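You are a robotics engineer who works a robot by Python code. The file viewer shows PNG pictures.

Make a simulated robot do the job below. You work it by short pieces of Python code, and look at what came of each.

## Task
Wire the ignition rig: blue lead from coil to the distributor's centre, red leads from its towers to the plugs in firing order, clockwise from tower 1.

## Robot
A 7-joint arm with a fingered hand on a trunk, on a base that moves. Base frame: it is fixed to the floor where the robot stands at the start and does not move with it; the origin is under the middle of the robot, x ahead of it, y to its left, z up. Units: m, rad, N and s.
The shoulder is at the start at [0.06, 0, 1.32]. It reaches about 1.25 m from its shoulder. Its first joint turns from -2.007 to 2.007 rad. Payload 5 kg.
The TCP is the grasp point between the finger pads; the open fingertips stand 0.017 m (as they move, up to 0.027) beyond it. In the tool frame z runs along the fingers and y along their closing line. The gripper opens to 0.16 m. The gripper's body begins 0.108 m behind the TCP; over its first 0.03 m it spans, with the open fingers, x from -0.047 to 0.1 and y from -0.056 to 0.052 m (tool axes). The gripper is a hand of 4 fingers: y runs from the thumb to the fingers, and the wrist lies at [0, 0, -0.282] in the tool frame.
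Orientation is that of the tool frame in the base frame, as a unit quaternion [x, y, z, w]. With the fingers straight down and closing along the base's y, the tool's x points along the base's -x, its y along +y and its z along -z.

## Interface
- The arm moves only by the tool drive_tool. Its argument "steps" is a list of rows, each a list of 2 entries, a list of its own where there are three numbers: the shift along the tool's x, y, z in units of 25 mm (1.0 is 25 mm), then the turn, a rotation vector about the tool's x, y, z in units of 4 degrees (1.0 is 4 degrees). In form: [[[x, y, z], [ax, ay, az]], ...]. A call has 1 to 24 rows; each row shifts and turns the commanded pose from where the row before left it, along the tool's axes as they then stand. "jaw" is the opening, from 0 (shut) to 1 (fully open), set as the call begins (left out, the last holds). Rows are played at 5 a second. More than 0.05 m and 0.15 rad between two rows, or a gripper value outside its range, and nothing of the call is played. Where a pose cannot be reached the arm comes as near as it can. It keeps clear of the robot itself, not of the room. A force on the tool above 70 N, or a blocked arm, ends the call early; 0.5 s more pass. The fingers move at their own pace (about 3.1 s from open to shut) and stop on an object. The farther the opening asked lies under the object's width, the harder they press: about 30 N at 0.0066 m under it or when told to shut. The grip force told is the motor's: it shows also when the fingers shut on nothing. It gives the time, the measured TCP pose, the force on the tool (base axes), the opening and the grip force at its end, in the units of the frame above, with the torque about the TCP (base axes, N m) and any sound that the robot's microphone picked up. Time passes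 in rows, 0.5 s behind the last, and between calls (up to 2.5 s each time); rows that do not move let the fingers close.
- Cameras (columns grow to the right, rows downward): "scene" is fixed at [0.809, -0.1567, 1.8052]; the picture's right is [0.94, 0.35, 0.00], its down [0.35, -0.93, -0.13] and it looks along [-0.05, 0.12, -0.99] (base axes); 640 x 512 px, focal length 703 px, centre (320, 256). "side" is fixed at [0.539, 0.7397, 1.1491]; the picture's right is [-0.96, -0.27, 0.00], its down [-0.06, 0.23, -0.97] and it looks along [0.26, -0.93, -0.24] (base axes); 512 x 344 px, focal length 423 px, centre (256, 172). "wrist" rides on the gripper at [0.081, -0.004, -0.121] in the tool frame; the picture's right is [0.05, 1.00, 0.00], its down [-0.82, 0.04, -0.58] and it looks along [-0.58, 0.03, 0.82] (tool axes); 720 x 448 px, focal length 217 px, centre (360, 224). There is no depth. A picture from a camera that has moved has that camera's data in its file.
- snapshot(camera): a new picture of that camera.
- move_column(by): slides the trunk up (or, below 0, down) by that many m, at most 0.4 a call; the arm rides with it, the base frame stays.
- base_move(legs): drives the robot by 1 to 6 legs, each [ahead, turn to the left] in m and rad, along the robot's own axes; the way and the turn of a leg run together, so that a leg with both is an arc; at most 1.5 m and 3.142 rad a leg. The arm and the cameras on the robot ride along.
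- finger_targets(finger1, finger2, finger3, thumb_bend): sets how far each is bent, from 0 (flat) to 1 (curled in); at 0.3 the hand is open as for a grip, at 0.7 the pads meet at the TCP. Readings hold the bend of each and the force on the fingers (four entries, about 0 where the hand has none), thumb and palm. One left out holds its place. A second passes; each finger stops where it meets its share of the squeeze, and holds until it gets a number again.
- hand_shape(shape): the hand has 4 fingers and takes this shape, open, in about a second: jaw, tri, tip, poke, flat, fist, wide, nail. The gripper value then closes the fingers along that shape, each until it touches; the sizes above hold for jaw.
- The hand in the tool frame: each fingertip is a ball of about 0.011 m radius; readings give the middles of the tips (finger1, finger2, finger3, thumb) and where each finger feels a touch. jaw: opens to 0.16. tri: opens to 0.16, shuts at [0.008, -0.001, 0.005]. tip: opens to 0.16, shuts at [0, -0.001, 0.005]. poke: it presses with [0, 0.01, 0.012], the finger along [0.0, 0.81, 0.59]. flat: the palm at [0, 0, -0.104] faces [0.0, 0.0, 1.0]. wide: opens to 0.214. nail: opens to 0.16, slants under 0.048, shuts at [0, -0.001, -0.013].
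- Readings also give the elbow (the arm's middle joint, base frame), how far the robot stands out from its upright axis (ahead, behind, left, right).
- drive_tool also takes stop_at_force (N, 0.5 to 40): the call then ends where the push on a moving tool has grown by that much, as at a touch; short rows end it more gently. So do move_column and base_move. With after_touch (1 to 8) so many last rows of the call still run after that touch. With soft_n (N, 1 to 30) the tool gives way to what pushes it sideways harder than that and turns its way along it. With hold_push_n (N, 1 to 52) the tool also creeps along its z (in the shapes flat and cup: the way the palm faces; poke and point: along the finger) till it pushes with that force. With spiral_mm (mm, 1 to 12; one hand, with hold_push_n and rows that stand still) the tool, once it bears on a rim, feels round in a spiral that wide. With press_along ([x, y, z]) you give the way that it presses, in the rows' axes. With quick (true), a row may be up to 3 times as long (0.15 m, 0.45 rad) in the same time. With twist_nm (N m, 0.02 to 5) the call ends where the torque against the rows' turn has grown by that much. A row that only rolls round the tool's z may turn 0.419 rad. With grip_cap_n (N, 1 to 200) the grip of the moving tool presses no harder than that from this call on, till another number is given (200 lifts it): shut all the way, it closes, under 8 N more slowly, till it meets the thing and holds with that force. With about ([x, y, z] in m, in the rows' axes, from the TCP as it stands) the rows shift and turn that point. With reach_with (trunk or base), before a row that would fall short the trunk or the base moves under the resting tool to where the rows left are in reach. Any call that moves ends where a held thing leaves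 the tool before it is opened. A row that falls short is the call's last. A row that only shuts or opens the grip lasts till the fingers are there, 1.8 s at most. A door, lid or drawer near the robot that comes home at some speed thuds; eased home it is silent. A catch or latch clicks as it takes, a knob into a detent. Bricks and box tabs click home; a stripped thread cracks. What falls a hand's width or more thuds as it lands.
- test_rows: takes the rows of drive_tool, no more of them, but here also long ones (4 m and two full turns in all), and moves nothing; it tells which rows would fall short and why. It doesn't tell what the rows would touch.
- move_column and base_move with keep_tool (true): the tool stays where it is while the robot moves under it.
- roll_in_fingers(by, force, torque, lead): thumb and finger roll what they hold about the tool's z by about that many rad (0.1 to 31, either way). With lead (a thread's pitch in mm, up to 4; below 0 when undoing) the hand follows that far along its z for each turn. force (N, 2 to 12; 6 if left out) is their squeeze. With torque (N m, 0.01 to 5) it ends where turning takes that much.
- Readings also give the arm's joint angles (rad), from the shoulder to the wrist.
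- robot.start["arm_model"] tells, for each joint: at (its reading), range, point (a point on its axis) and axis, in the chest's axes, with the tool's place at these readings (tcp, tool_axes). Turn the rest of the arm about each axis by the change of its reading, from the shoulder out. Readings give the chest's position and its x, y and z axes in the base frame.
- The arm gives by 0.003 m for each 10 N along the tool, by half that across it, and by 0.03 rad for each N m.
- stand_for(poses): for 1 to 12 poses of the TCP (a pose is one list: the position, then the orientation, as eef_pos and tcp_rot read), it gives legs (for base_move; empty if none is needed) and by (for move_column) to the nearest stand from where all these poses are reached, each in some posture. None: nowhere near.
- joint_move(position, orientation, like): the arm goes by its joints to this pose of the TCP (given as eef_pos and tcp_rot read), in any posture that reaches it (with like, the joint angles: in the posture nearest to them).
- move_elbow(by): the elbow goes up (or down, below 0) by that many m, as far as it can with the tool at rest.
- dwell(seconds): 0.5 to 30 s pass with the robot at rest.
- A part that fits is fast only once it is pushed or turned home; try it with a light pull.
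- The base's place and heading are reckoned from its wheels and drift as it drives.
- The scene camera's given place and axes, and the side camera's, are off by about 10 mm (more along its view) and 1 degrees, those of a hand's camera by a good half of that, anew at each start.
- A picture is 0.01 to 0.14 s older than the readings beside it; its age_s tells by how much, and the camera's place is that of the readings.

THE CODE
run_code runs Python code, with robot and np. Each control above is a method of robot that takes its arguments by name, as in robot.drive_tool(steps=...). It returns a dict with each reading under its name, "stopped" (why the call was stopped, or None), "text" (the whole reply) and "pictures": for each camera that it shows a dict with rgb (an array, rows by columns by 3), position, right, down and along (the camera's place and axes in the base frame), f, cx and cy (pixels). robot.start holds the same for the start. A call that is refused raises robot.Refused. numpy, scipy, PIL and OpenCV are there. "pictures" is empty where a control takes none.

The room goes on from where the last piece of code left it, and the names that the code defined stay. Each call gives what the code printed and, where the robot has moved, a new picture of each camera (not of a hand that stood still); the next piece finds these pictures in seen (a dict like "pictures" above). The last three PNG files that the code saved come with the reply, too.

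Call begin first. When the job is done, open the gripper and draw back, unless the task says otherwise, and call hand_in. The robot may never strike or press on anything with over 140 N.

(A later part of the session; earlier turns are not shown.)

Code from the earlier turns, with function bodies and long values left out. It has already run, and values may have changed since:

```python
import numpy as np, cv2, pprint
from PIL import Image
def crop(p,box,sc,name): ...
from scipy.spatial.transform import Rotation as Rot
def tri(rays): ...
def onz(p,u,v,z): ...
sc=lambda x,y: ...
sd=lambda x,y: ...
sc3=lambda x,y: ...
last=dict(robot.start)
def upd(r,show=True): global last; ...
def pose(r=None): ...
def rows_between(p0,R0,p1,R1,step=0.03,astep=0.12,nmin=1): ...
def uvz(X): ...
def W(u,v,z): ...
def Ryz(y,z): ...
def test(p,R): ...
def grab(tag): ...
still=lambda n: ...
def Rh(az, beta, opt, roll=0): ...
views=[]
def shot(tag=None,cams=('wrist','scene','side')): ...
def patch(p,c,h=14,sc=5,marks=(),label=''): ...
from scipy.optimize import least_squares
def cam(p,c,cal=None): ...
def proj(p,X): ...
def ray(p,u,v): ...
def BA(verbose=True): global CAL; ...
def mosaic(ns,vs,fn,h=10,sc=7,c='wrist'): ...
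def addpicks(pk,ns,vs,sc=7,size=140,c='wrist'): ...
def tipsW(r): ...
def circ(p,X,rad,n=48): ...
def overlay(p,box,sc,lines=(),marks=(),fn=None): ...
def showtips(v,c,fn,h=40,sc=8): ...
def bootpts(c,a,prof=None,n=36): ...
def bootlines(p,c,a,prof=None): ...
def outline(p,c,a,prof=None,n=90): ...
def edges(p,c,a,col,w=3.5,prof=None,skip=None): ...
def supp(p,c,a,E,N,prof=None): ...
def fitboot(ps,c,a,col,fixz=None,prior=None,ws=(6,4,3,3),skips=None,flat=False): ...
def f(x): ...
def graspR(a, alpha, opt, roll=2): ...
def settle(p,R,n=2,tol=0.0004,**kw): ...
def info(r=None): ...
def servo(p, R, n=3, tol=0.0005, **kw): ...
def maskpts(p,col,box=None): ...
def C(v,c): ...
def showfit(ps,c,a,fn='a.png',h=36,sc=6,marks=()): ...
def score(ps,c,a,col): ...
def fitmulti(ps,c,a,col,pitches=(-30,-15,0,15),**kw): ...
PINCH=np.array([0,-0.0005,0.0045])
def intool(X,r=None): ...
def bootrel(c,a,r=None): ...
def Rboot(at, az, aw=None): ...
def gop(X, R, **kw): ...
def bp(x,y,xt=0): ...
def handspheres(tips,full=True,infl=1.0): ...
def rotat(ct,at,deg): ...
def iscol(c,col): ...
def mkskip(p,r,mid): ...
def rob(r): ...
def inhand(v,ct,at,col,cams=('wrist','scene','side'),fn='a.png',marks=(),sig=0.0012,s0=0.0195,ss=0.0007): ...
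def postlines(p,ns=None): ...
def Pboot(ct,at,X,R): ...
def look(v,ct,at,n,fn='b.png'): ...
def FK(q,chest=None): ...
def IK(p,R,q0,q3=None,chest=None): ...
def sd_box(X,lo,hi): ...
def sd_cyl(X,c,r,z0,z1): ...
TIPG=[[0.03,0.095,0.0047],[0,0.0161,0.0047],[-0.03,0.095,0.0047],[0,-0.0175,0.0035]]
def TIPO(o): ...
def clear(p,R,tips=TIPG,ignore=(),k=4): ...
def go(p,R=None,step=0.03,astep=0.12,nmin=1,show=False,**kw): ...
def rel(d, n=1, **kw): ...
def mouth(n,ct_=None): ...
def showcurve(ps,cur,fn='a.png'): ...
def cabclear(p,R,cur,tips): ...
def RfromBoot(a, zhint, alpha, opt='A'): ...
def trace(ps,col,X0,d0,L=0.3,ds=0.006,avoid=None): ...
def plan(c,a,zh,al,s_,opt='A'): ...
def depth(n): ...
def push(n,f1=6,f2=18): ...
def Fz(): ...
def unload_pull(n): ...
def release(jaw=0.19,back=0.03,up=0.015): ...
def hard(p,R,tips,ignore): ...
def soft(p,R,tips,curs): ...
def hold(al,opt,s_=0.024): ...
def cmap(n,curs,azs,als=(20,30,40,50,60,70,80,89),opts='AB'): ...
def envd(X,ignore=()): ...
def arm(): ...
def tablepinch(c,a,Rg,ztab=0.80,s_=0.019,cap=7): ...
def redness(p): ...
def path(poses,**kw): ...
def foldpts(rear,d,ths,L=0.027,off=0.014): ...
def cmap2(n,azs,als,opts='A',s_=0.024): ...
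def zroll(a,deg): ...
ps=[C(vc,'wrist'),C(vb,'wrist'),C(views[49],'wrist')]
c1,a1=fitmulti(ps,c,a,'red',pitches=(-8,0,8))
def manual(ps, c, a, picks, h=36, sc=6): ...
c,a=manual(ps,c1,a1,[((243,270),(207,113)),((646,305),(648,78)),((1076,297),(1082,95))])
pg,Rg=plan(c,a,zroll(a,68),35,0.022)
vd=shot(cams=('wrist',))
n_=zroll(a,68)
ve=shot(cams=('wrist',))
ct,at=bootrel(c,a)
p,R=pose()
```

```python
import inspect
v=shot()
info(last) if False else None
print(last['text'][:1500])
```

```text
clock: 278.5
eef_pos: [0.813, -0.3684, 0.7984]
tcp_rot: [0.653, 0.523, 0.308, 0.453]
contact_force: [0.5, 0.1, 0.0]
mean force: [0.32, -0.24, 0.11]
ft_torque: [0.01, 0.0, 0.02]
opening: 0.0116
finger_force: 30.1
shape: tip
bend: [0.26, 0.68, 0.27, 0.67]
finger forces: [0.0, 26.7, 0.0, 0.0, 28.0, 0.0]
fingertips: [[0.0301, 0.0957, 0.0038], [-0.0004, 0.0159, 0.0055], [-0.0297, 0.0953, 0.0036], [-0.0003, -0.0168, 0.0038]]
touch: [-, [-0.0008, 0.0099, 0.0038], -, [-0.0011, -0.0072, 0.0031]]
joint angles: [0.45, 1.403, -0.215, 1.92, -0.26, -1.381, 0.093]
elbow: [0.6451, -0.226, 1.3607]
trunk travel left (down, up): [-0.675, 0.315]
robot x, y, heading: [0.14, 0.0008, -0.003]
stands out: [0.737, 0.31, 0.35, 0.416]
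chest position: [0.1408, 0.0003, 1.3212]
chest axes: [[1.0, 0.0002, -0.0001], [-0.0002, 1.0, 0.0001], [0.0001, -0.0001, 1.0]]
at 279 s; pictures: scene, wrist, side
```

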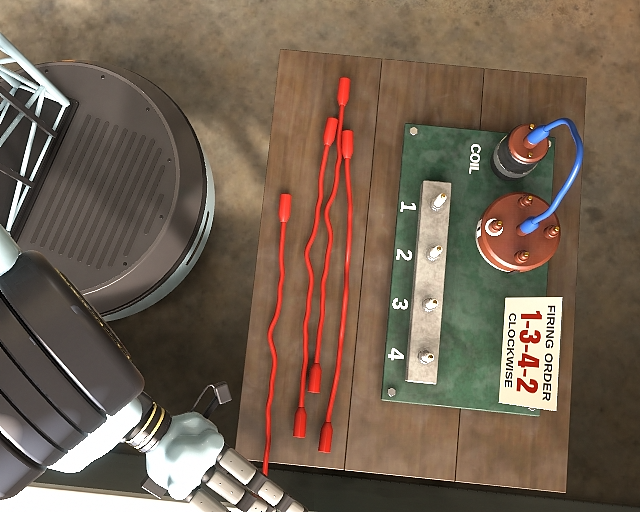

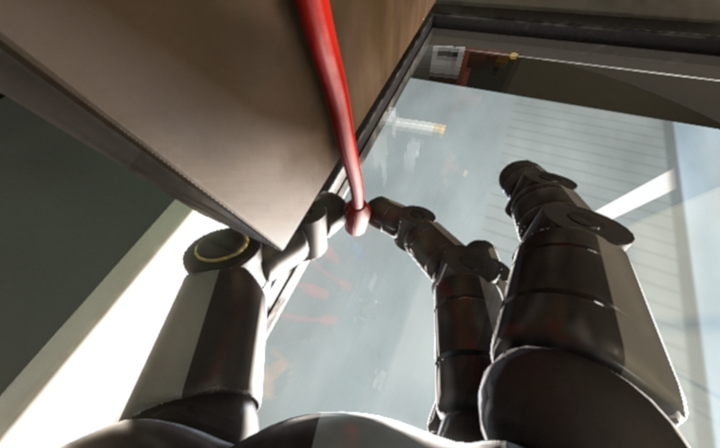

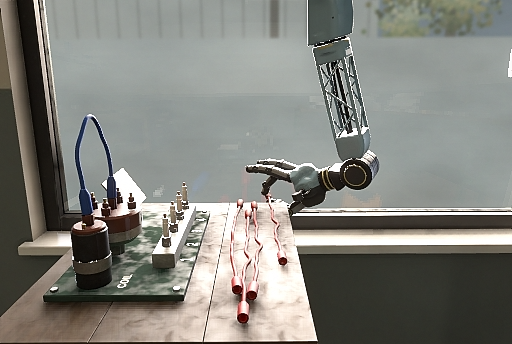

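```python
p0,R0=pose()
print('boot dir',uvz(R0@at),'hand z',uvz(R0[:,2]))
rel(W(0,0,0.02),5,stop_at_force=5);info()
rel(W(0,0.004,0.05),5);info()
p0,R0=pose()
Rend=Rboot(at,195)
from scipy.spatial.transform import Slerp
sl=Slerp([0,1],Rot.from_matrix([R0,Rend]))
print('angle',np.degrees(Rot.from_matrix(R0.T@Rend).magnitude()))
Rm=sl(0.5).as_matrix()
pm=Pboot(ct,at,W(0.70,-0.51,0.92),Rm)
path([(pm,Rm)],step=0.015,astep=0.07);info();arm()
v=shot()
```

```text
boot dir [ 0.0263 -0.9853 -0.1691] hand z [ 0.7739 -0.4911 -0.3999]
  uvz [ 0.6886 -0.5691  0.8184] F [ 0.34  0.11 -0.5 ] open 0.0116 grip 29.9 ff [0.0, 26.6, 0.0, 0.1, 28.1, 0.0] touch [None, [-0.0008, 0.0104, 0.0034], None, [-0.0002, -0.0076, 0.0031]] tips [-0.0004, 0.0159, 0.0055] [-0.0003, -0.0168, 0.0038] 
  uvz [ 0.6888 -0.5649  0.8677] F [ 0.55 -0.25 -0.8 ] open 0.0115 grip 29.7 ff [0.1, 26.6, 0.0, 0.1, 27.5, 0.1] touch [None, [-0.0008, 0.0098, 0.0036], None, [-0.001, -0.0066, 0.0014]] tips [-0.0004, 0.0159, 0.0055] [0.0001, -0.017, 0.0028] 
angle 80.62924081250104
  uvz [ 0.6947 -0.4951  0.9393] F [-0.12 -0.07 -0.1 ] open 0.0111 grip 12.9 ff [0.1, 11.0, 0.0, 0.0, 10.9, 0.0] touch [None, [-0.0023, 0.0097, 0.0029], None, [-0.0005, -0.0069, 0.0013]] tips [-0.0004, 0.0159, 0.0055] [-0.0001, -0.0153, 0.0045] 
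  q [0.607, 0.962, -0.075, 2.162, -0.742, -0.937, 0.759] elbow [ 0.47 -0.39  1.57]
at 286 s; pictures: scene, wrist, side
```

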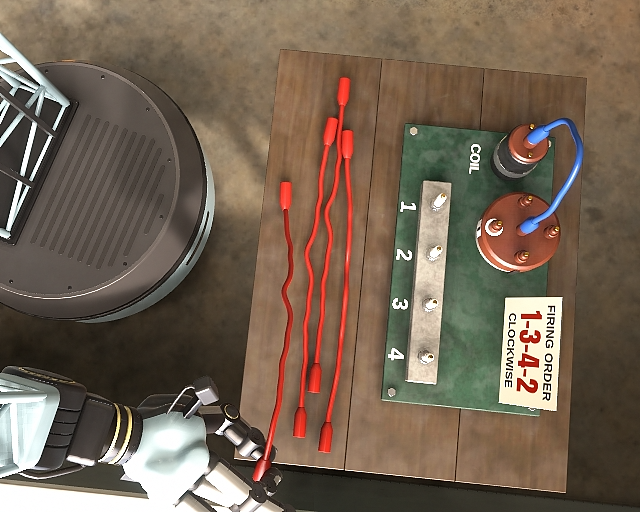

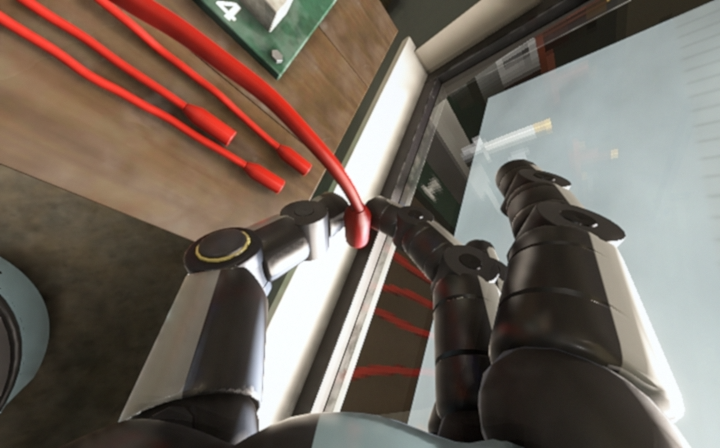

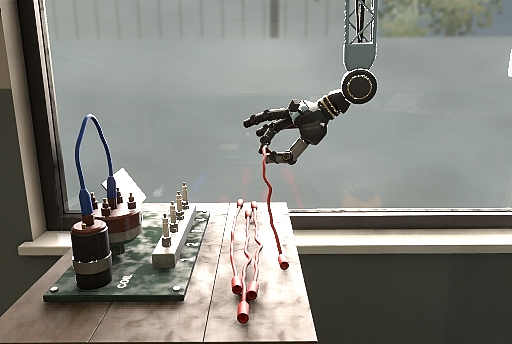

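```python
p0,R0=pose(v['r'])
ct2,at2=inhand(v,ct,at,'red',s0=0.022,ss=0.002,sig=0.003)
print(ct2,at2)
Image.fromarray(v['wrist']['rgb']).crop((280,130,440,290)).resize((800,800),Image.BICUBIC).save('b.png')
```

```text
n [11, 24, 1] [0.35, 0.47, 0.87] world [ 0.6906 -0.5126  0.9194] [-0.0912 -0.6618 -0.7441] fixed-cam shift [ 0.0016 -0.0021  0.0003]
  boot in tool [-0.0239 -0.0008  0.0118] [-0.8669 -0.0073  0.4984] s=24.3 mm off y -0.1, outward -5.5 mm alpha 29.9
[-0.0239 -0.0008  0.0118] [-0.8669 -0.0073  0.4984]
at 286 s; pictures: a.png, b.png
```

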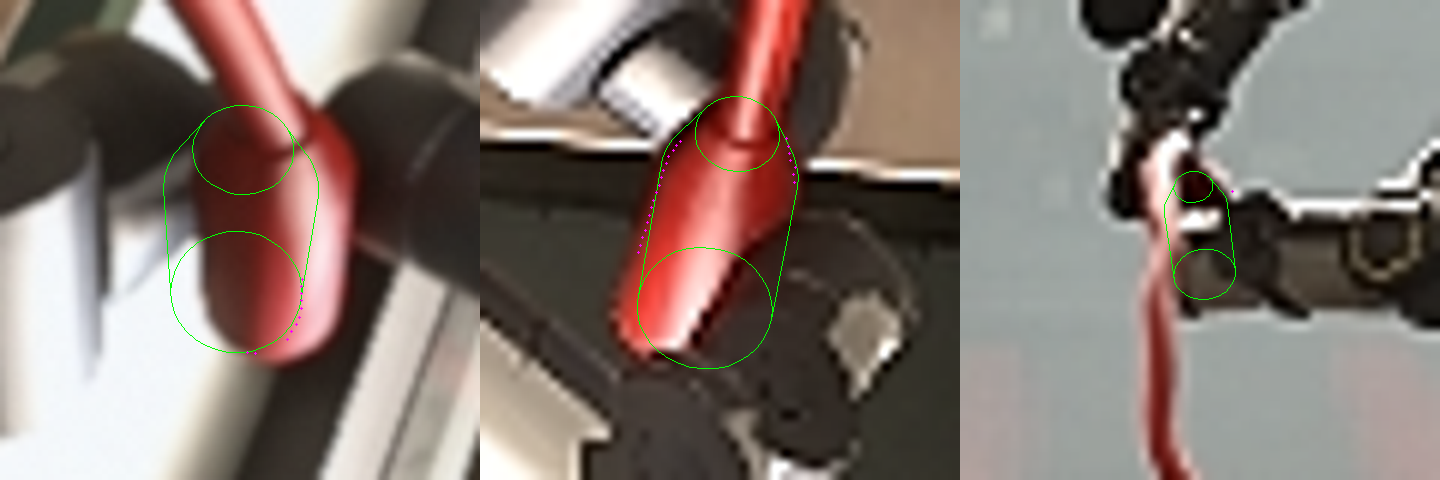

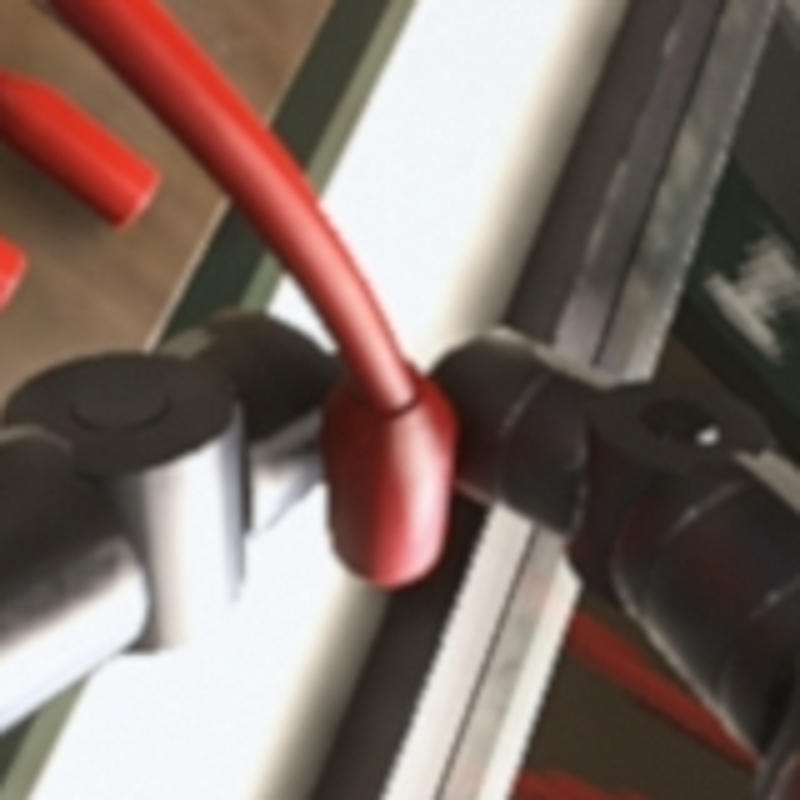

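```python
info(v['r'])
v2=shot(cams=('wrist',));info()
a=Image.fromarray(v['wrist']['rgb']).crop((310,170,410,270)).resize((600,600),Image.BICUBIC)
b=Image.fromarray(v2['wrist']['rgb']).crop((310,170,410,270)).resize((600,600),Image.BICUBIC)
c=Image.fromarray(views[-3]['wrist']['rgb']).crop((310,170,410,270)).resize((600,600),Image.BICUBIC)
Image.fromarray(np.hstack([c,a,b])).save('b.png')
```

```text
uvz [ 0.6948 -0.4952  0.9391] F [ 0.22 -0.17 -0.58] open 0.0112 grip 13.0 ff [0.0, 10.5, 0.0, 0.0, 10.4, 0.0] touch [None, [-0.0025, 0.0076, 0.0017], None, [-0.0017, -0.0061, 0.0005]] tips [-0.0002, 0.0144, 0.0061] [0.0003, -0.0165, 0.0036] 
  uvz [ 0.6947 -0.4952  0.9391] F [ 0.31  0.12 -0.59] open 0.0112 grip 13.5 ff [0.1, 10.2, 0.1, 0.1, 10.6, 0.0] touch [None, [-0.0019, 0.008, 0.0019], None, [-0.0005, -0.0059, 0.0001]] tips [0.0007, 0.0142, 0.0053] [0.0003, -0.0165, 0.0036]
at 287 s; pictures: scene, wrist, side, b.png
```

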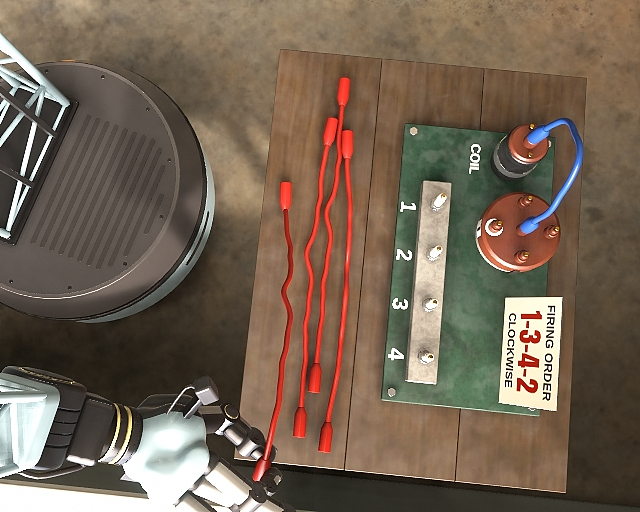

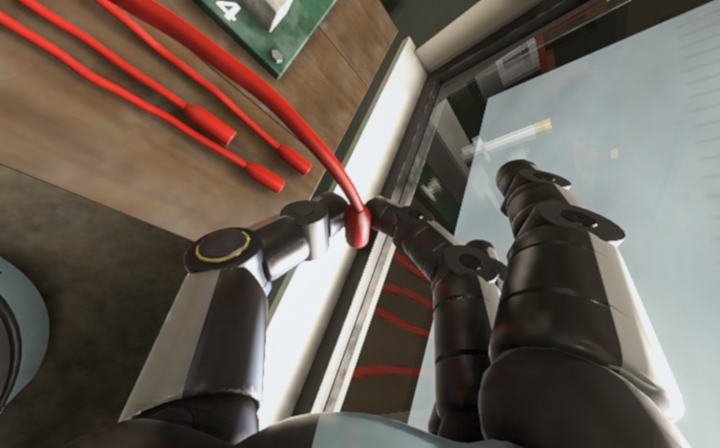

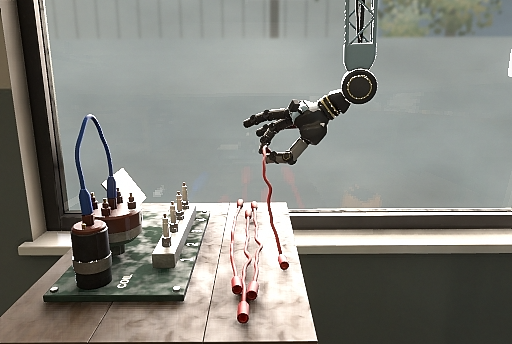

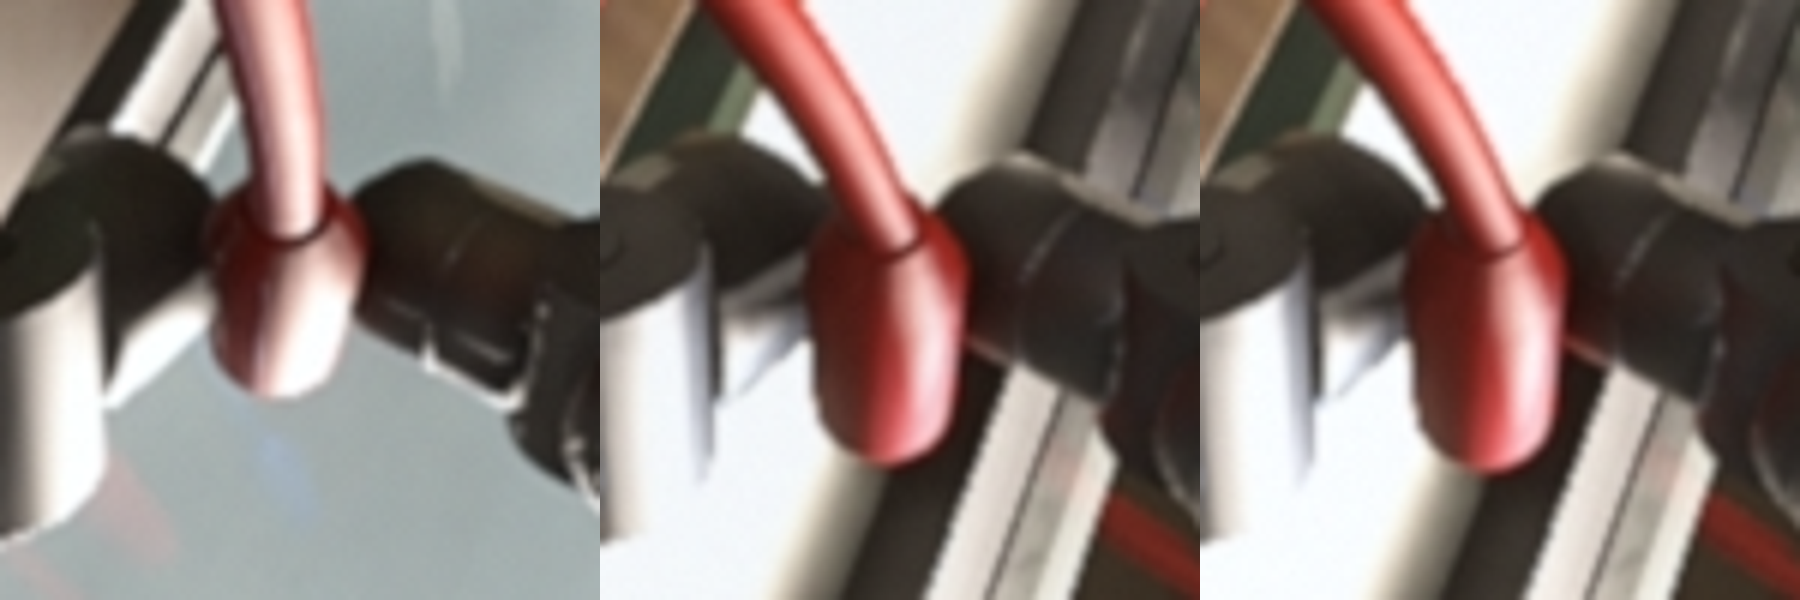

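```python
pA,RA=pose(views[-3]['r'])
print(uvz(pA))
path([(pA+W(0.001,0.0,0.06),RA),(pA+W(0,-0.001,0.02),RA)],step=0.025,astep=0.13,grip_cap_n=6);info()
go(pA+W(0,-0.002,0.003),RA,step=0.005,stop_at_force=4);info()
w1=robot.snapshot(camera='wrist')['pictures']['wrist']
upd(robot.drive_tool(steps=still(5),jaw=0.2),False);info()
v=shot()
```

```text
[ 0.687  -0.5699  0.7984]
  uvz [ 0.6884 -0.5562  0.8757] F [-1.1  -0.22 -0.3 ] open 0.0 grip 6.9 ff [0.0, 0.0, 0.0, 0.0, 0.2, 0.0] touch None tips [-0.0007, 0.0086, 0.0072] [0.0002, -0.0123, 0.0055] stopped in row 7: the held thing left the tool; the commanded pose is now the measured one
  uvz [ 0.69   -0.5717  0.799 ] F [ 0.49  0.28 -0.1 ] open 0.0 grip 5.5 ff [0.1, 0.1, 0.0, 0.1, 0.1, 0.1] touch None tips [0.0007, 0.0072, 0.0055] [0.0001, -0.0109, 0.0037] 
  uvz [ 0.69   -0.5717  0.7993] F [-0.06  0.05  0.16] open 0.0313 grip 0.2 ff [0.0, 0.0, 0.1, 0.1, 0.0, 0.1] touch None tips [0.0, 0.0264, 0.0058] [0.0002, -0.0295, 0.004]
at 294 s; pictures: scene, wrist, side
```

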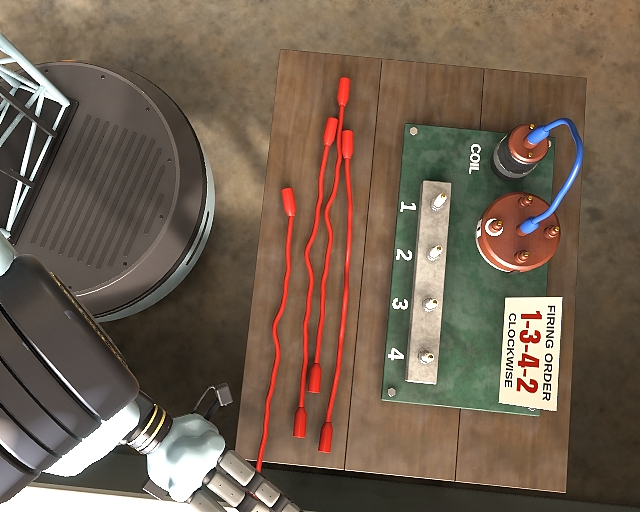

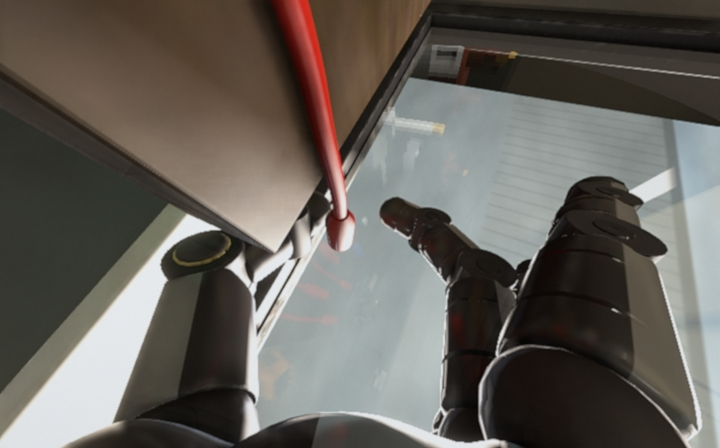

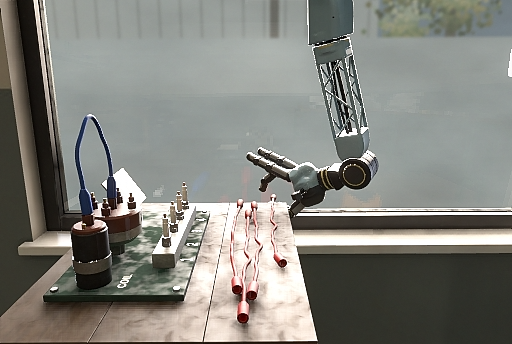

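```python
for i,w in enumerate(views):
    r=w['r'];t=r.get('touch')
    if t and t[1] is not None and t[3] is not None:
        f=np.array(r['fingertips'][1]);th=np.array(r['fingertips'][3])
        d1=np.array(t[1])-f;d3=np.array(t[3])-th
        print(i,r['clock'],'N',r['finger forces'][1],'open',r['opening'],'f',(d1*1e3).round(1),'th',(d3*1e3).round(1),'mid',((np.array(t[1])+np.array(t[3]))*500).round(1),'uvz',uvz(r['eef_pos']).round(3))
Image.fromarray(v['wrist']['rgb']).crop((270,150,430,290)).resize((800,700),Image.BICUBIC).save('b.png')
```

```text
12 78.8 N 4.4 open 0.008 f [ 3.  -5.2  3.2] th [ 2.2 10.   4.3] mid [ 2.7 -0.4  8.4] uvz [ 0.808 -0.002  0.822]
15 93.4 N 7.8 open 0.0137 f [-0.3 -8.5  1.3] th [-0.8  9.7  3.3] mid [-0.4 -1.2  6.3] uvz [0.808 0.006 0.819]
16 97.5 N 8.0 open 0.1229 f [ 0.4 -8.5  0.6] th [0.1 9.9 3.6] mid [ 0.4 -0.7  6.6] uvz [0.809 0.003 0.84 ]
17 99.9 N 7.7 open 0.1229 f [ 0.2 -8.8  0.6] th [0.1 9.3 4.1] mid [ 0.2 -1.1  6.8] uvz [0.809 0.001 0.938]
18 102.3 N 7.6 open 0.1229 f [ 0.4 -9.2  0.4] th [-0.7  9.7  4.9] mid [-0.  -1.2  7.2] uvz [ 0.8   -0.01   1.023]
19 104.7 N 7.4 open 0.1229 f [-0.4 -8.3  0.1] th [-0.6  9.8  5. ] mid [-0.4 -0.9  7. ] uvz [ 0.789 -0.03   1.098]
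25 120.1 N 10.7 open 0.0127 f [-1.2 -7.  -1.7] th [1.4 9.3 2.1] mid [0.4 0.4 5.7] uvz [0.803 0.119 0.804]
26 122.0 N 21.6 open 0.0128 f [-2.1 -7.6 -0.6] th [0.3 9.9 0.6] mid [-0.8  0.3  4.4] uvz [0.803 0.119 0.804]
27 126.5 N 21.4 open 0.0128 f [-0.8 -6.5 -0.6] th [1.  9.5 1. ] mid [0.2 0.6 4.6] uvz [0.803 0.119 0.804]
28 130.9 N 22.4 open 0.0133 f [-1.  -7.3 -0.9] th [0.4 8.2 2. ] mid [0.  0.1 4.2] uvz [0.822 0.071 0.904]
29 134.5 N 22.8 open 0.0134 f [-0.5 -6.8 -0.5] th [0.2 8.8 2. ] mid [0.2 0.6 4.4] uvz [0.859 0.024 0.975]
30 139.1 N 22.7 open 0.0135 f [-0.2 -7.2 -1.6] th [-1.   9.3  1.6] mid [-0.1  0.6  4.4] uvz [ 0.926 -0.017  1.004]
31 146.8 N 26.9 open 0.013 f [ 0.2 -7.  -0.5] th [-0.1  9.8  0.9] mid [0.1 1.  3.9] uvz [ 0.977 -0.045  0.998]
32 161.2 N 27.4 open 0.013 f [ 0.1 -7.3 -0.5] th [-0.1  9.   1.5] mid [0.4 0.2 4.6] uvz [ 0.986 -0.058  0.98 ]
33 169.7 N 26.7 open 0.0123 f [ 0.4 -7.4 -0.6] th [ 0.7  9.2 -0.2] mid [ 0.2 -0.1  4.4] uvz [ 0.987 -0.057  0.963]
34 172.0 N 26.5 open 0.0123 f [-0.5 -7.8  0.1] th [1.  9.8 0.3] mid [-0.  -0.   4.9] uvz [ 0.988 -0.058  0.958]
35 175.8 N 28.4 open 0.0129 f [-0.3 -7.4 -0.9] th [-0.5  9.1  0.5] mid [-0.   0.   4.2] uvz [ 0.988 -0.058  0.953]
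41 201.6 N 10.1 open 0.0124 f [ 0.1 -7.6  3.2] th [0.2 9.7 2.2] mid [-0.4  0.9  7.9] uvz [ 1.034 -0.282  0.942]
42 204.3 N 22.7 open 0.0119 f [-0.8 -7.2 -0.7] th [-0.3  8.4  0.6] mid [-0.4  0.   4.6] uvz [ 1.026 -0.279  0.948]
43 206.9 N 22.7 open 0.0119 f [-0.9 -7.5 -1.3] th [0.1 9.8 1. ] mid [-0.2  0.5  4.4] uvz [ 0.992 -0.252  0.989]
44 209.3 N 22.9 open 0.012 f [-0.4 -8.2 -1.3] th [-0.4  8.8 -0.7] mid [ 0.3 -0.3  4.4] uvz [ 0.981 -0.172  0.982]
45 211.2 N 22.9 open 0.012 f [-0.2 -7.6 -1.1] th [-0.7  9.6 -0.5] mid [0.2 0.4 4.6] uvz [ 0.986 -0.172  0.972]
46 218.0 N 22.6 open 0.0119 f [ 0.1 -7.8 -0.5] th [-0.7  9.1 -0.2] mid [ 0.1 -0.3  5.1] uvz [ 0.985 -0.173  0.949]
55 278.0 N 26.8 open 0.0116 f [-1.  -6.5 -1.4] th [-0.4  9.3 -0.1] mid [-1.   1.   3.9] uvz [ 0.687 -0.57   0.798]
56 278.5 N 26.7 open 0.0116 f [-0.4 -6.  -1.7] th [-0.8  9.6 -0.7] mid [-1.   1.4  3.4] uvz [ 0.687 -0.57   0.798]
57 285.3 N 10.5 open 0.0112 f [-2.3 -6.8 -4.4] th [-2.  10.4 -3.1] mid [-2.1  0.7  1.1] uvz [ 0.695 -0.495  0.939]
58 286.5 N 10.2 open 0.0112 f [-2.6 -6.2 -3.4] th [-0.8 10.6 -3.5] mid [-1.2  1.   1. ] uvz [ 0.695 -0.495  0.939]
at 294 s; pictures: b.png
```

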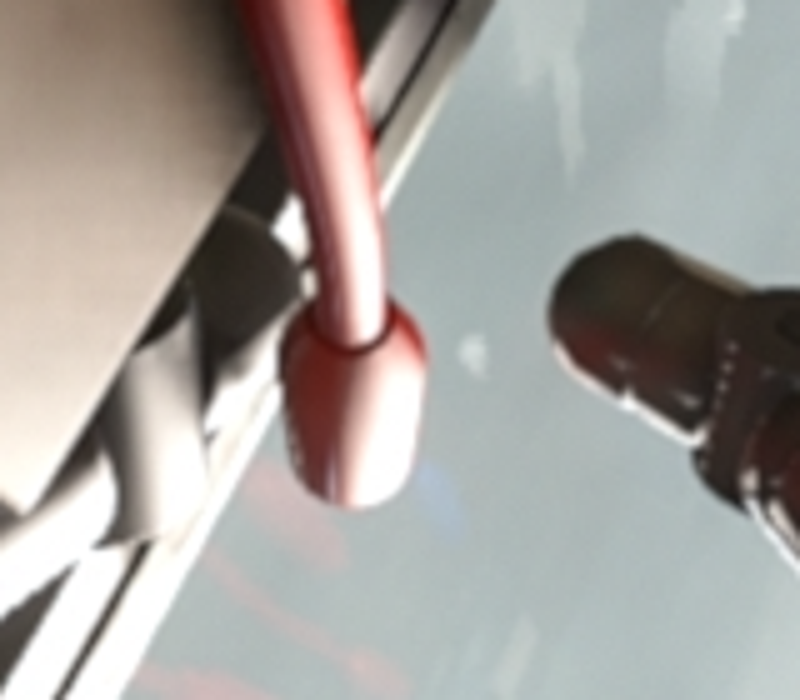

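```python
p0,R0=pose(v['r'])
print(uvz(R0[:,0]),uvz(R0[:,1]),uvz(R0[:,2]))
print(clear(p0,R0,TIPO(0.031)))
for d in (0.005,0.01,0.015): print(clear(p0-R0[:,1]*d,R0,TIPO(0.031)), '|',clear(p0-R0[:,1]*d-R0[:,2]*0.008,R0,TIPO(0.031)))
c0=p0+R0@(ct+[-0.003,-0.008,-0.008]);a0=R0@at
c1,a1=fitboot([C(v,'wrist')],c0,a0,'red')[:2]
showfit([C(v,'wrist'),C(v,'side')],c1,a1)
bootrel(c1,a1,v['r'])
```

```text
[ 0.5055  0.86   -0.0696] [ 0.3757 -0.1468  0.915 ] [ 0.7767 -0.4887 -0.3973]
table 10 wall 37 board 183 block 212
table 10 wall 37 board 184 block 212 | table 10 wall 41 board 190 block 214
table 11 wall 38 board 185 block 211 | table 11 wall 42 board 189 block 213
table 9 wall 39 board 185 block 211 | table 11 wall 43 board 188 block 213
  boot in tool [-0.017   0.0008 -0.0166] [-0.907   0.2522  0.3374] s=8.6 mm off y -0.9, outward -25.7 mm alpha 19.7
at 294 s; pictures: a.png
```

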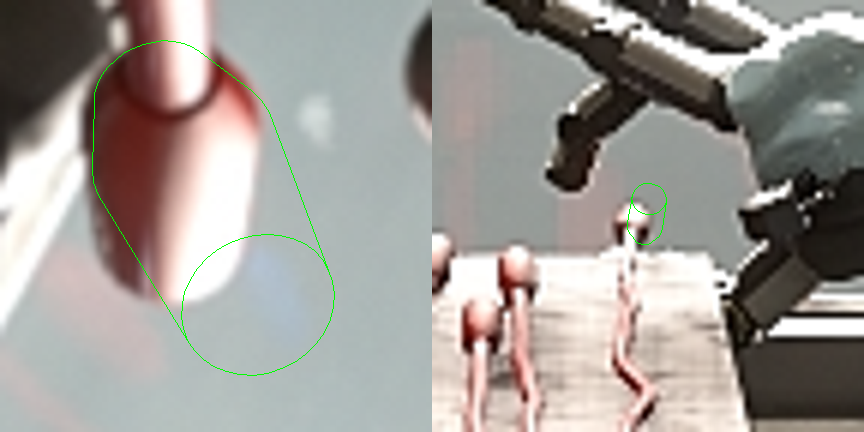

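```python
vA=v
rel(-R0[:,1]*0.012-R0[:,2]*0.004,4,stop_at_force=3);info()
vB=shot(cams=('wrist','side'))
p0,R0=pose()
rel(W(-0.022,-0.018,0.0),4,stop_at_force=3);info()
vC=shot(cams=('wrist','side','scene'))
c0=W(0.675,-0.585,0.80);a0=W(0,-1,-0.15);a0/=np.linalg.norm(a0)
showfit([C(vA,'wrist'),C(vB,'wrist'),C(vC,'wrist'),C(vC,'side')],c0,a0,h=40,sc=5)
```

```text
uvz [ 0.6807 -0.5678  0.7897] F [-0.26  0.18  0.1 ] open 0.0313 grip 0.0 ff [0.0, 0.0, 0.0, 0.0, 0.0, 0.0] touch None tips [0.0, 0.0264, 0.0058] [0.0002, -0.0295, 0.004] 
  uvz [ 0.6589 -0.5864  0.791 ] F [-0.04  0.22 -0.2 ] open 0.0313 grip 0.0 ff [0.0, 0.0, 0.0, 0.1, 0.1, 0.0] touch None tips [0.0, 0.0264, 0.0058] [0.0002, -0.0295, 0.004]
at 298 s; pictures: scene, wrist, side, a.png
```

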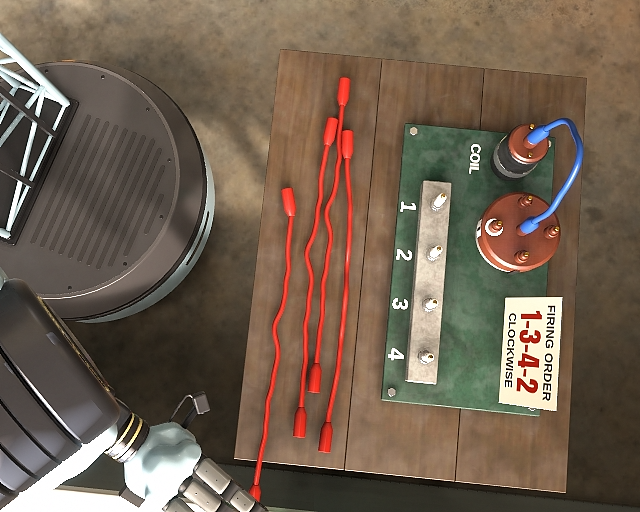

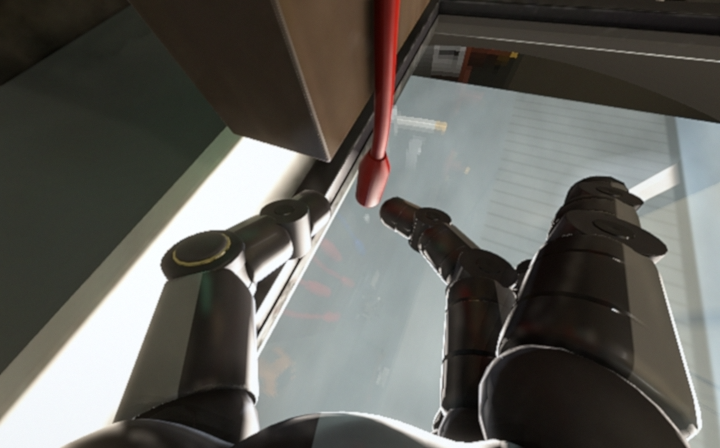

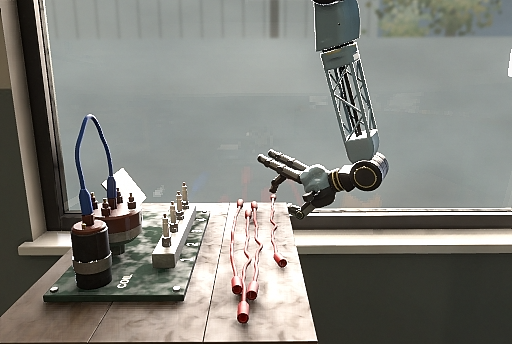

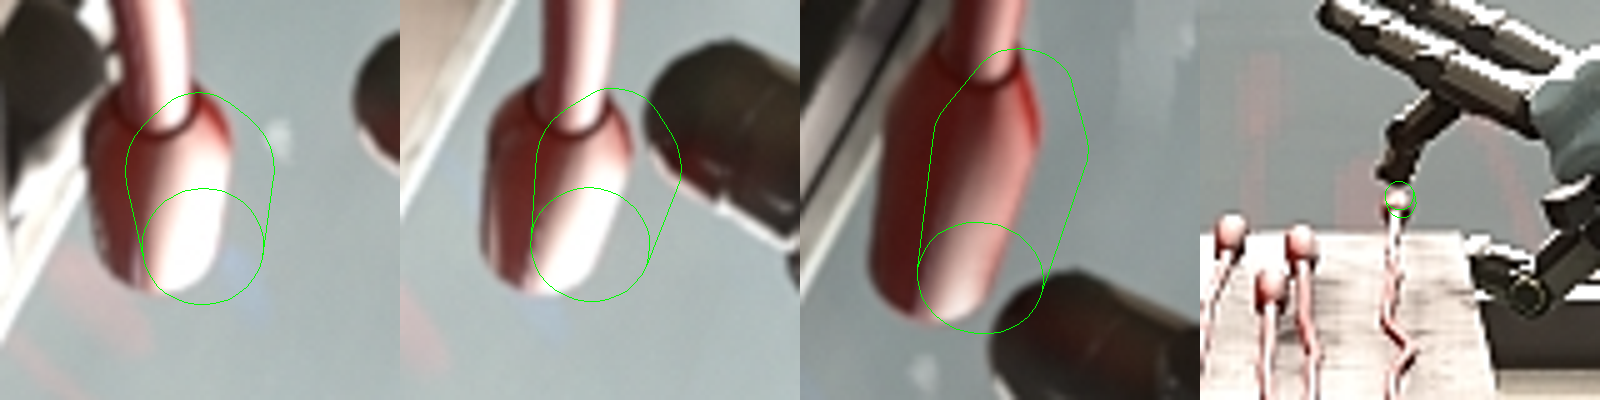

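```python
ps=[C(vA,'wrist'),C(vB,'wrist'),C(vC,'wrist'),C(vC,'side')]
c1,a1=manual(ps,c0,a0,[((160,238),(156,108)),((538,238),(573,108)),((930,268),(987,62)),None],h=40,sc=5)
showfit(ps+[C(vC,'scene')],c1,a1,h=40,sc=4)
```

```text
manual [ 0.6727 -0.5828  0.7941] [-0.0707 -0.9803 -0.1842] res [-1.2  0.1  0.4  0.6  1.  -0.2  0.8 -0.5  0.2  0.  -1.2 -0.1]
at 298 s; pictures: a.png
```

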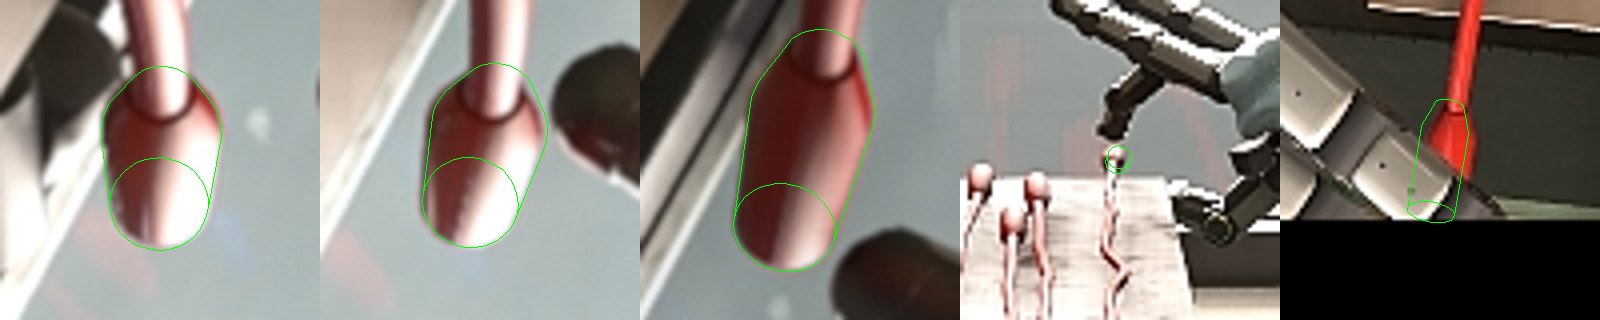

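```python
def toff(at_,n=3):
    M=[];D=[]
    for i in range(n):
        r=robot.dwell(seconds=0.5);upd(r,False);t=r.get('touch')
        if not t or t[1] is None or t[3] is None: print('  no double touch',t);return None
        m=(np.array(t[1])+np.array(t[3]))/2;M.append(m);D.append(m-(np.array(r['fingertips'][1])+np.array(r['fingertips'][3]))/2)
    nn=np.cross(at_,[0,1,0]);nn/=np.linalg.norm(nn);nn*=np.sign(nn[2]) if abs(nn[2])>0.05 else 1
    m=np.mean(M,0)-[0,0,0.0046];d=np.mean(D,0)
    print('  touch mid',(np.mean(M,0)*1e3).round(1),'outward %.2f / %.2f  along %.2f / %.2f mm'%(m@nn*1e3,d@nn*1e3,m@at_*1e3,d@at_*1e3),'N',r['finger forces'][1],'open',r['opening'],'t',r['clock'])
    return (0.7*m@nn+0.3*d@nn),nn
def pinch(at_,cap=9,tries=4,tol=0.00045,jo=0.17):
    for i in range(tries):
        upd(robot.drive_tool(steps=still(3),jaw=0.0,grip_cap_n=cap),False)
        for j in range(4):
            if last['finger forces'][1]>cap*0.6:break
            upd(robot.drive_tool(steps=still(2)),False)
        o=toff(at_)
        if o is None:return False
        if abs(o[0])<tol:return True
        if i==tries-1:return False
        upd(robot.drive_tool(steps=still(3),jaw=jo),False)
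        p0,R0=pose();rel(R0@o[1]*np.clip(o[0]*1.8,-0.005,0.005),2,tail=still(1))
pg,Rg=plan(c1,a1,zroll(a1,68),35,0.021)
print(uvz(pg),clear(pg,Rg,TIPO(0.031)),'|',clear(pg,Rg,TIPG))
p0,R0=pose();print(np.degrees(Rot.from_matrix(R0.T@Rg).magnitude()))
go(pg-Rg[:,2]*0.012,Rg,step=0.006,stop_at_force=3);info()
go(pg,Rg,step=0.004,stop_at_force=3);servo(pg,Rg,n=1,tol=0.001);info()
v=shot(cams=('wrist','side'))
ctp,atp=bootrel(c1,a1)
showfit([C(v,'wrist'),C(v,'side')],c1,a1,h=45,sc=6,marks=[pose()[0]+pose()[1]@PINCH])
```

```text
[ 0.6711 -0.5598  0.8003] table 5 wall 45 board 186 block 214 | table 4 wall 40 board 186 block 213
5.96090202656539
  uvz [ 0.6633 -0.5544  0.8049] F [-0.52 -0.38  0.  ] open 0.0313 grip 0.1 ff [0.0, 0.0, 0.0, 0.1, 0.0, 0.0] touch None tips [0.0, 0.0264, 0.0058] [0.0002, -0.0295, 0.004] 
  uvz [ 0.6697 -0.5603  0.7994] F [-0.21 -0.77  0.8 ] open 0.0313 grip 0.0 ff [0.1, 0.0, 0.0, 0.0, 0.0, 0.1] touch None tips [0.0, 0.0264, 0.0058] [0.0002, -0.0295, 0.004] 
  boot in tool [-0.0158  0.0005  0.0169] [-0.8199 -0.0024  0.5725] s=20.1 mm off y 1.1, outward 1.1 mm alpha 34.9
at 302 s; pictures: scene, wrist, side, a.png
```

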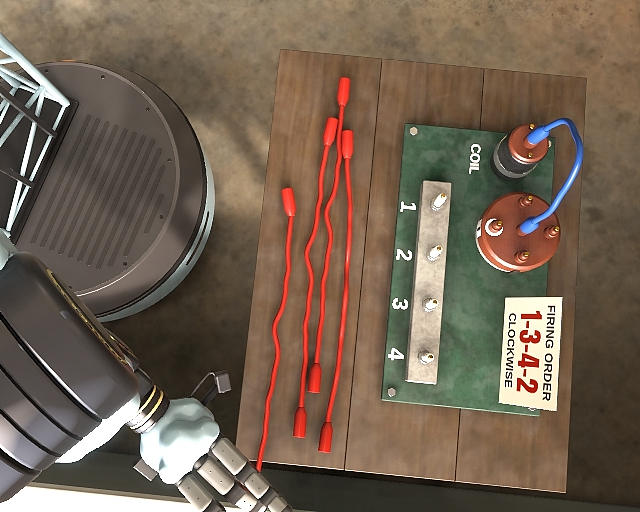

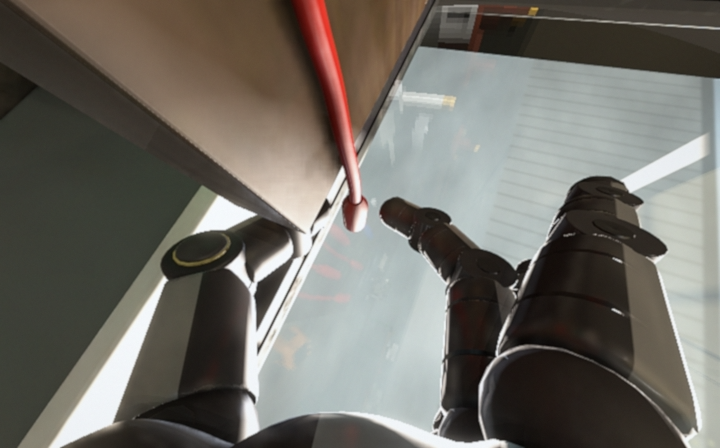

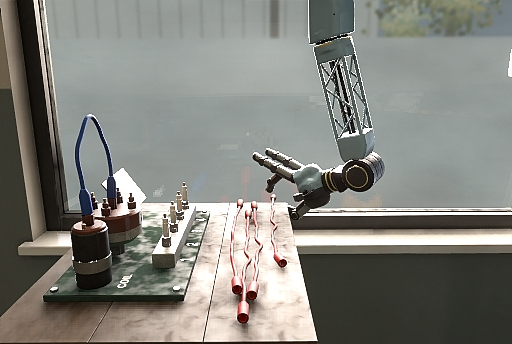

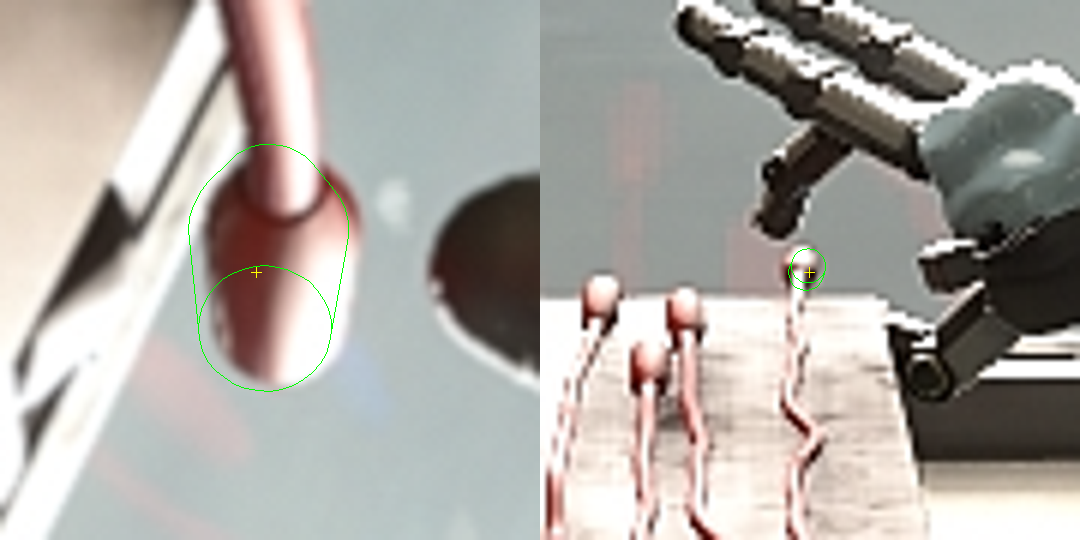

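```python
nn=np.array([0.572,0,0.82]);p0,R0=pose()
rel(R0@(nn*0.001+np.array([0,0.0005,0])),1,tail=still(1))
ok=pinch(atp);print(ok);info()
v=shot(cams=('wrist','side'))
p0,R0=pose()
ct,at=hold(35,'A',0.021)
showfit([C(v,'wrist'),C(v,'side')],p0+R0@ct,R0@at,h=45,sc=6,marks=[p0+R0@PINCH])
```

```text
touch mid [-0.7  0.8  4.7] outward -0.36 / -0.81  along 0.62 / 0.49 mm N 8.2 open 0.0129 t 306.4
  touch mid [0.5 0.4 5.4] outward 0.92 / 0.78  along 0.07 / 0.28 mm N 8.5 open 0.0133 t 311.9
  touch mid [-0.2  0.   5.5] outward 0.62 / -0.06  along 0.66 / 0.67 mm N 8.2 open 0.0128 t 317.5
True
  uvz [ 0.6737 -0.5618  0.8007] F [-0.2   0.04 -0.35] open 0.0128 grip 9.4 ff [0.0, 8.2, 0.0, 0.0, 8.2, 0.1] touch [None, [-0.0009, 0.0088, 0.0056], None, [0.0009, -0.0095, 0.005]] tips [0.0003, 0.0171, 0.0063] [0.0005, -0.0191, 0.004]
at 318 s; pictures: scene, wrist, side, a.png
```

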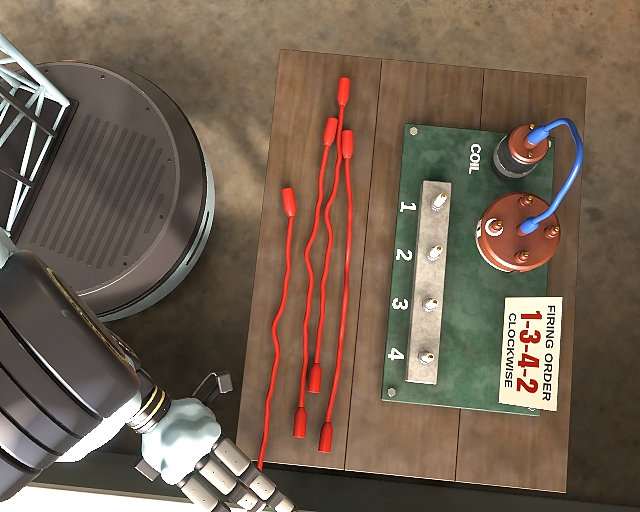

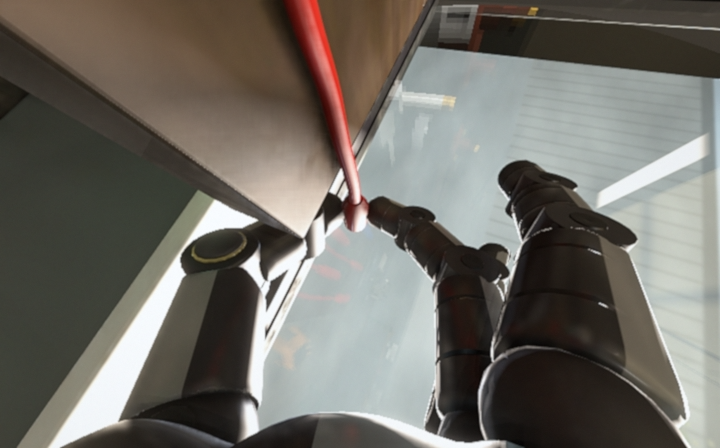

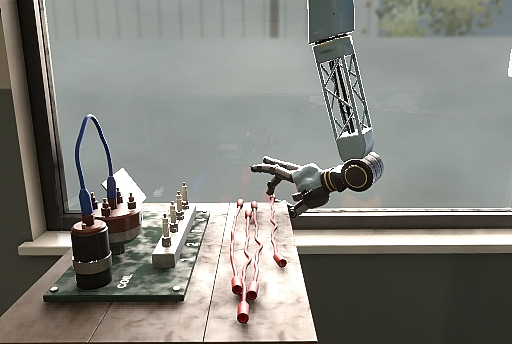

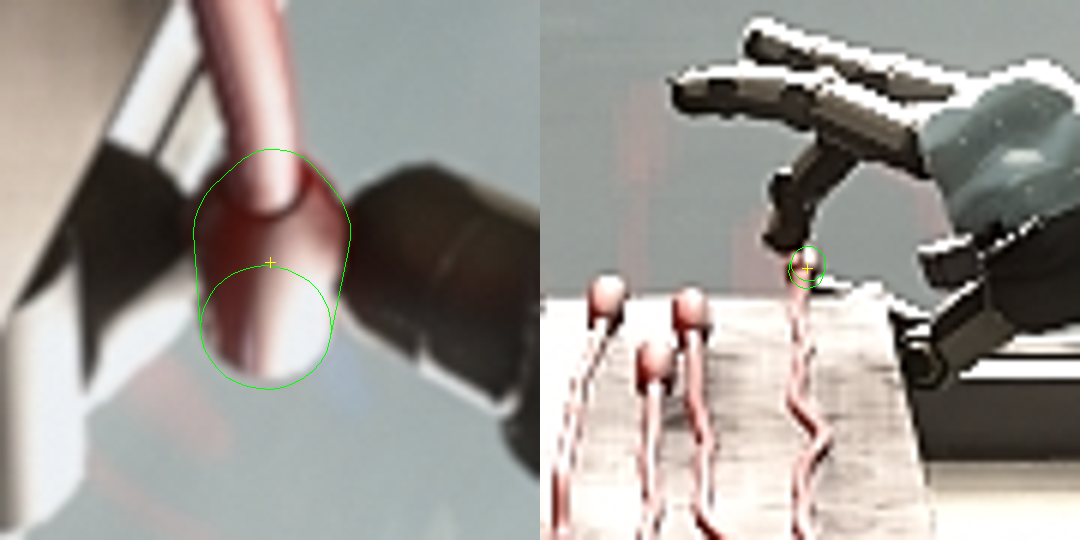

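```python
ct,at=hold(37,'A',0.021)
p0,R0=pose()
rel(W(0,-0.003,0.02),4,stop_at_force=4);info()
p0,R0=pose()
Rend=Rboot(at,195)
sl=Slerp([0,1],Rot.from_matrix([R0,Rend]))
Rm=sl(0.5).as_matrix()
pm=Pboot(ct,at,W(0.70,-0.51,0.90),Rm)
path([(p0+W(0,0.004,0.03),R0),(pm,Rm)],step=0.02,astep=0.09);info()
toff(at,2)
v=shot()
p0,R0=pose()
showfit([C(v,'wrist'),C(v,'side'),C(v,'scene')],p0+R0@ct,R0@at,h=40,sc=6,marks=[p0+R0@PINCH])
```

```text
uvz [ 0.6724 -0.5631  0.8191] F [-0.39  0.83 -0.1 ] open 0.0127 grip 9.1 ff [0.0, 7.8, 0.0, 0.0, 8.1, 0.1] touch [None, [-0.0015, 0.0088, 0.0051], None, [0.0009, -0.0085, 0.0064]] tips [0.0003, 0.0171, 0.0063] [0.0005, -0.0191, 0.004] 
  uvz [ 0.6982 -0.4965  0.9203] F [-0.87  0.24  0.3 ] open 0.0129 grip 8.8 ff [0.1, 8.1, 0.1, 0.0, 8.7, 0.0] touch [None, [-0.0012, 0.008, 0.0052], None, [0.001, -0.0077, 0.0053]] tips [-0.0002, 0.0154, 0.0063] [-0.0005, -0.0175, 0.004] 
  touch mid [-0.3  0.   5. ] outward 0.14 / -0.09  along 0.48 / -0.13 mm N 8.3 open 0.0129 t 324.0
at 327 s; pictures: scene, wrist, side, a.png
```

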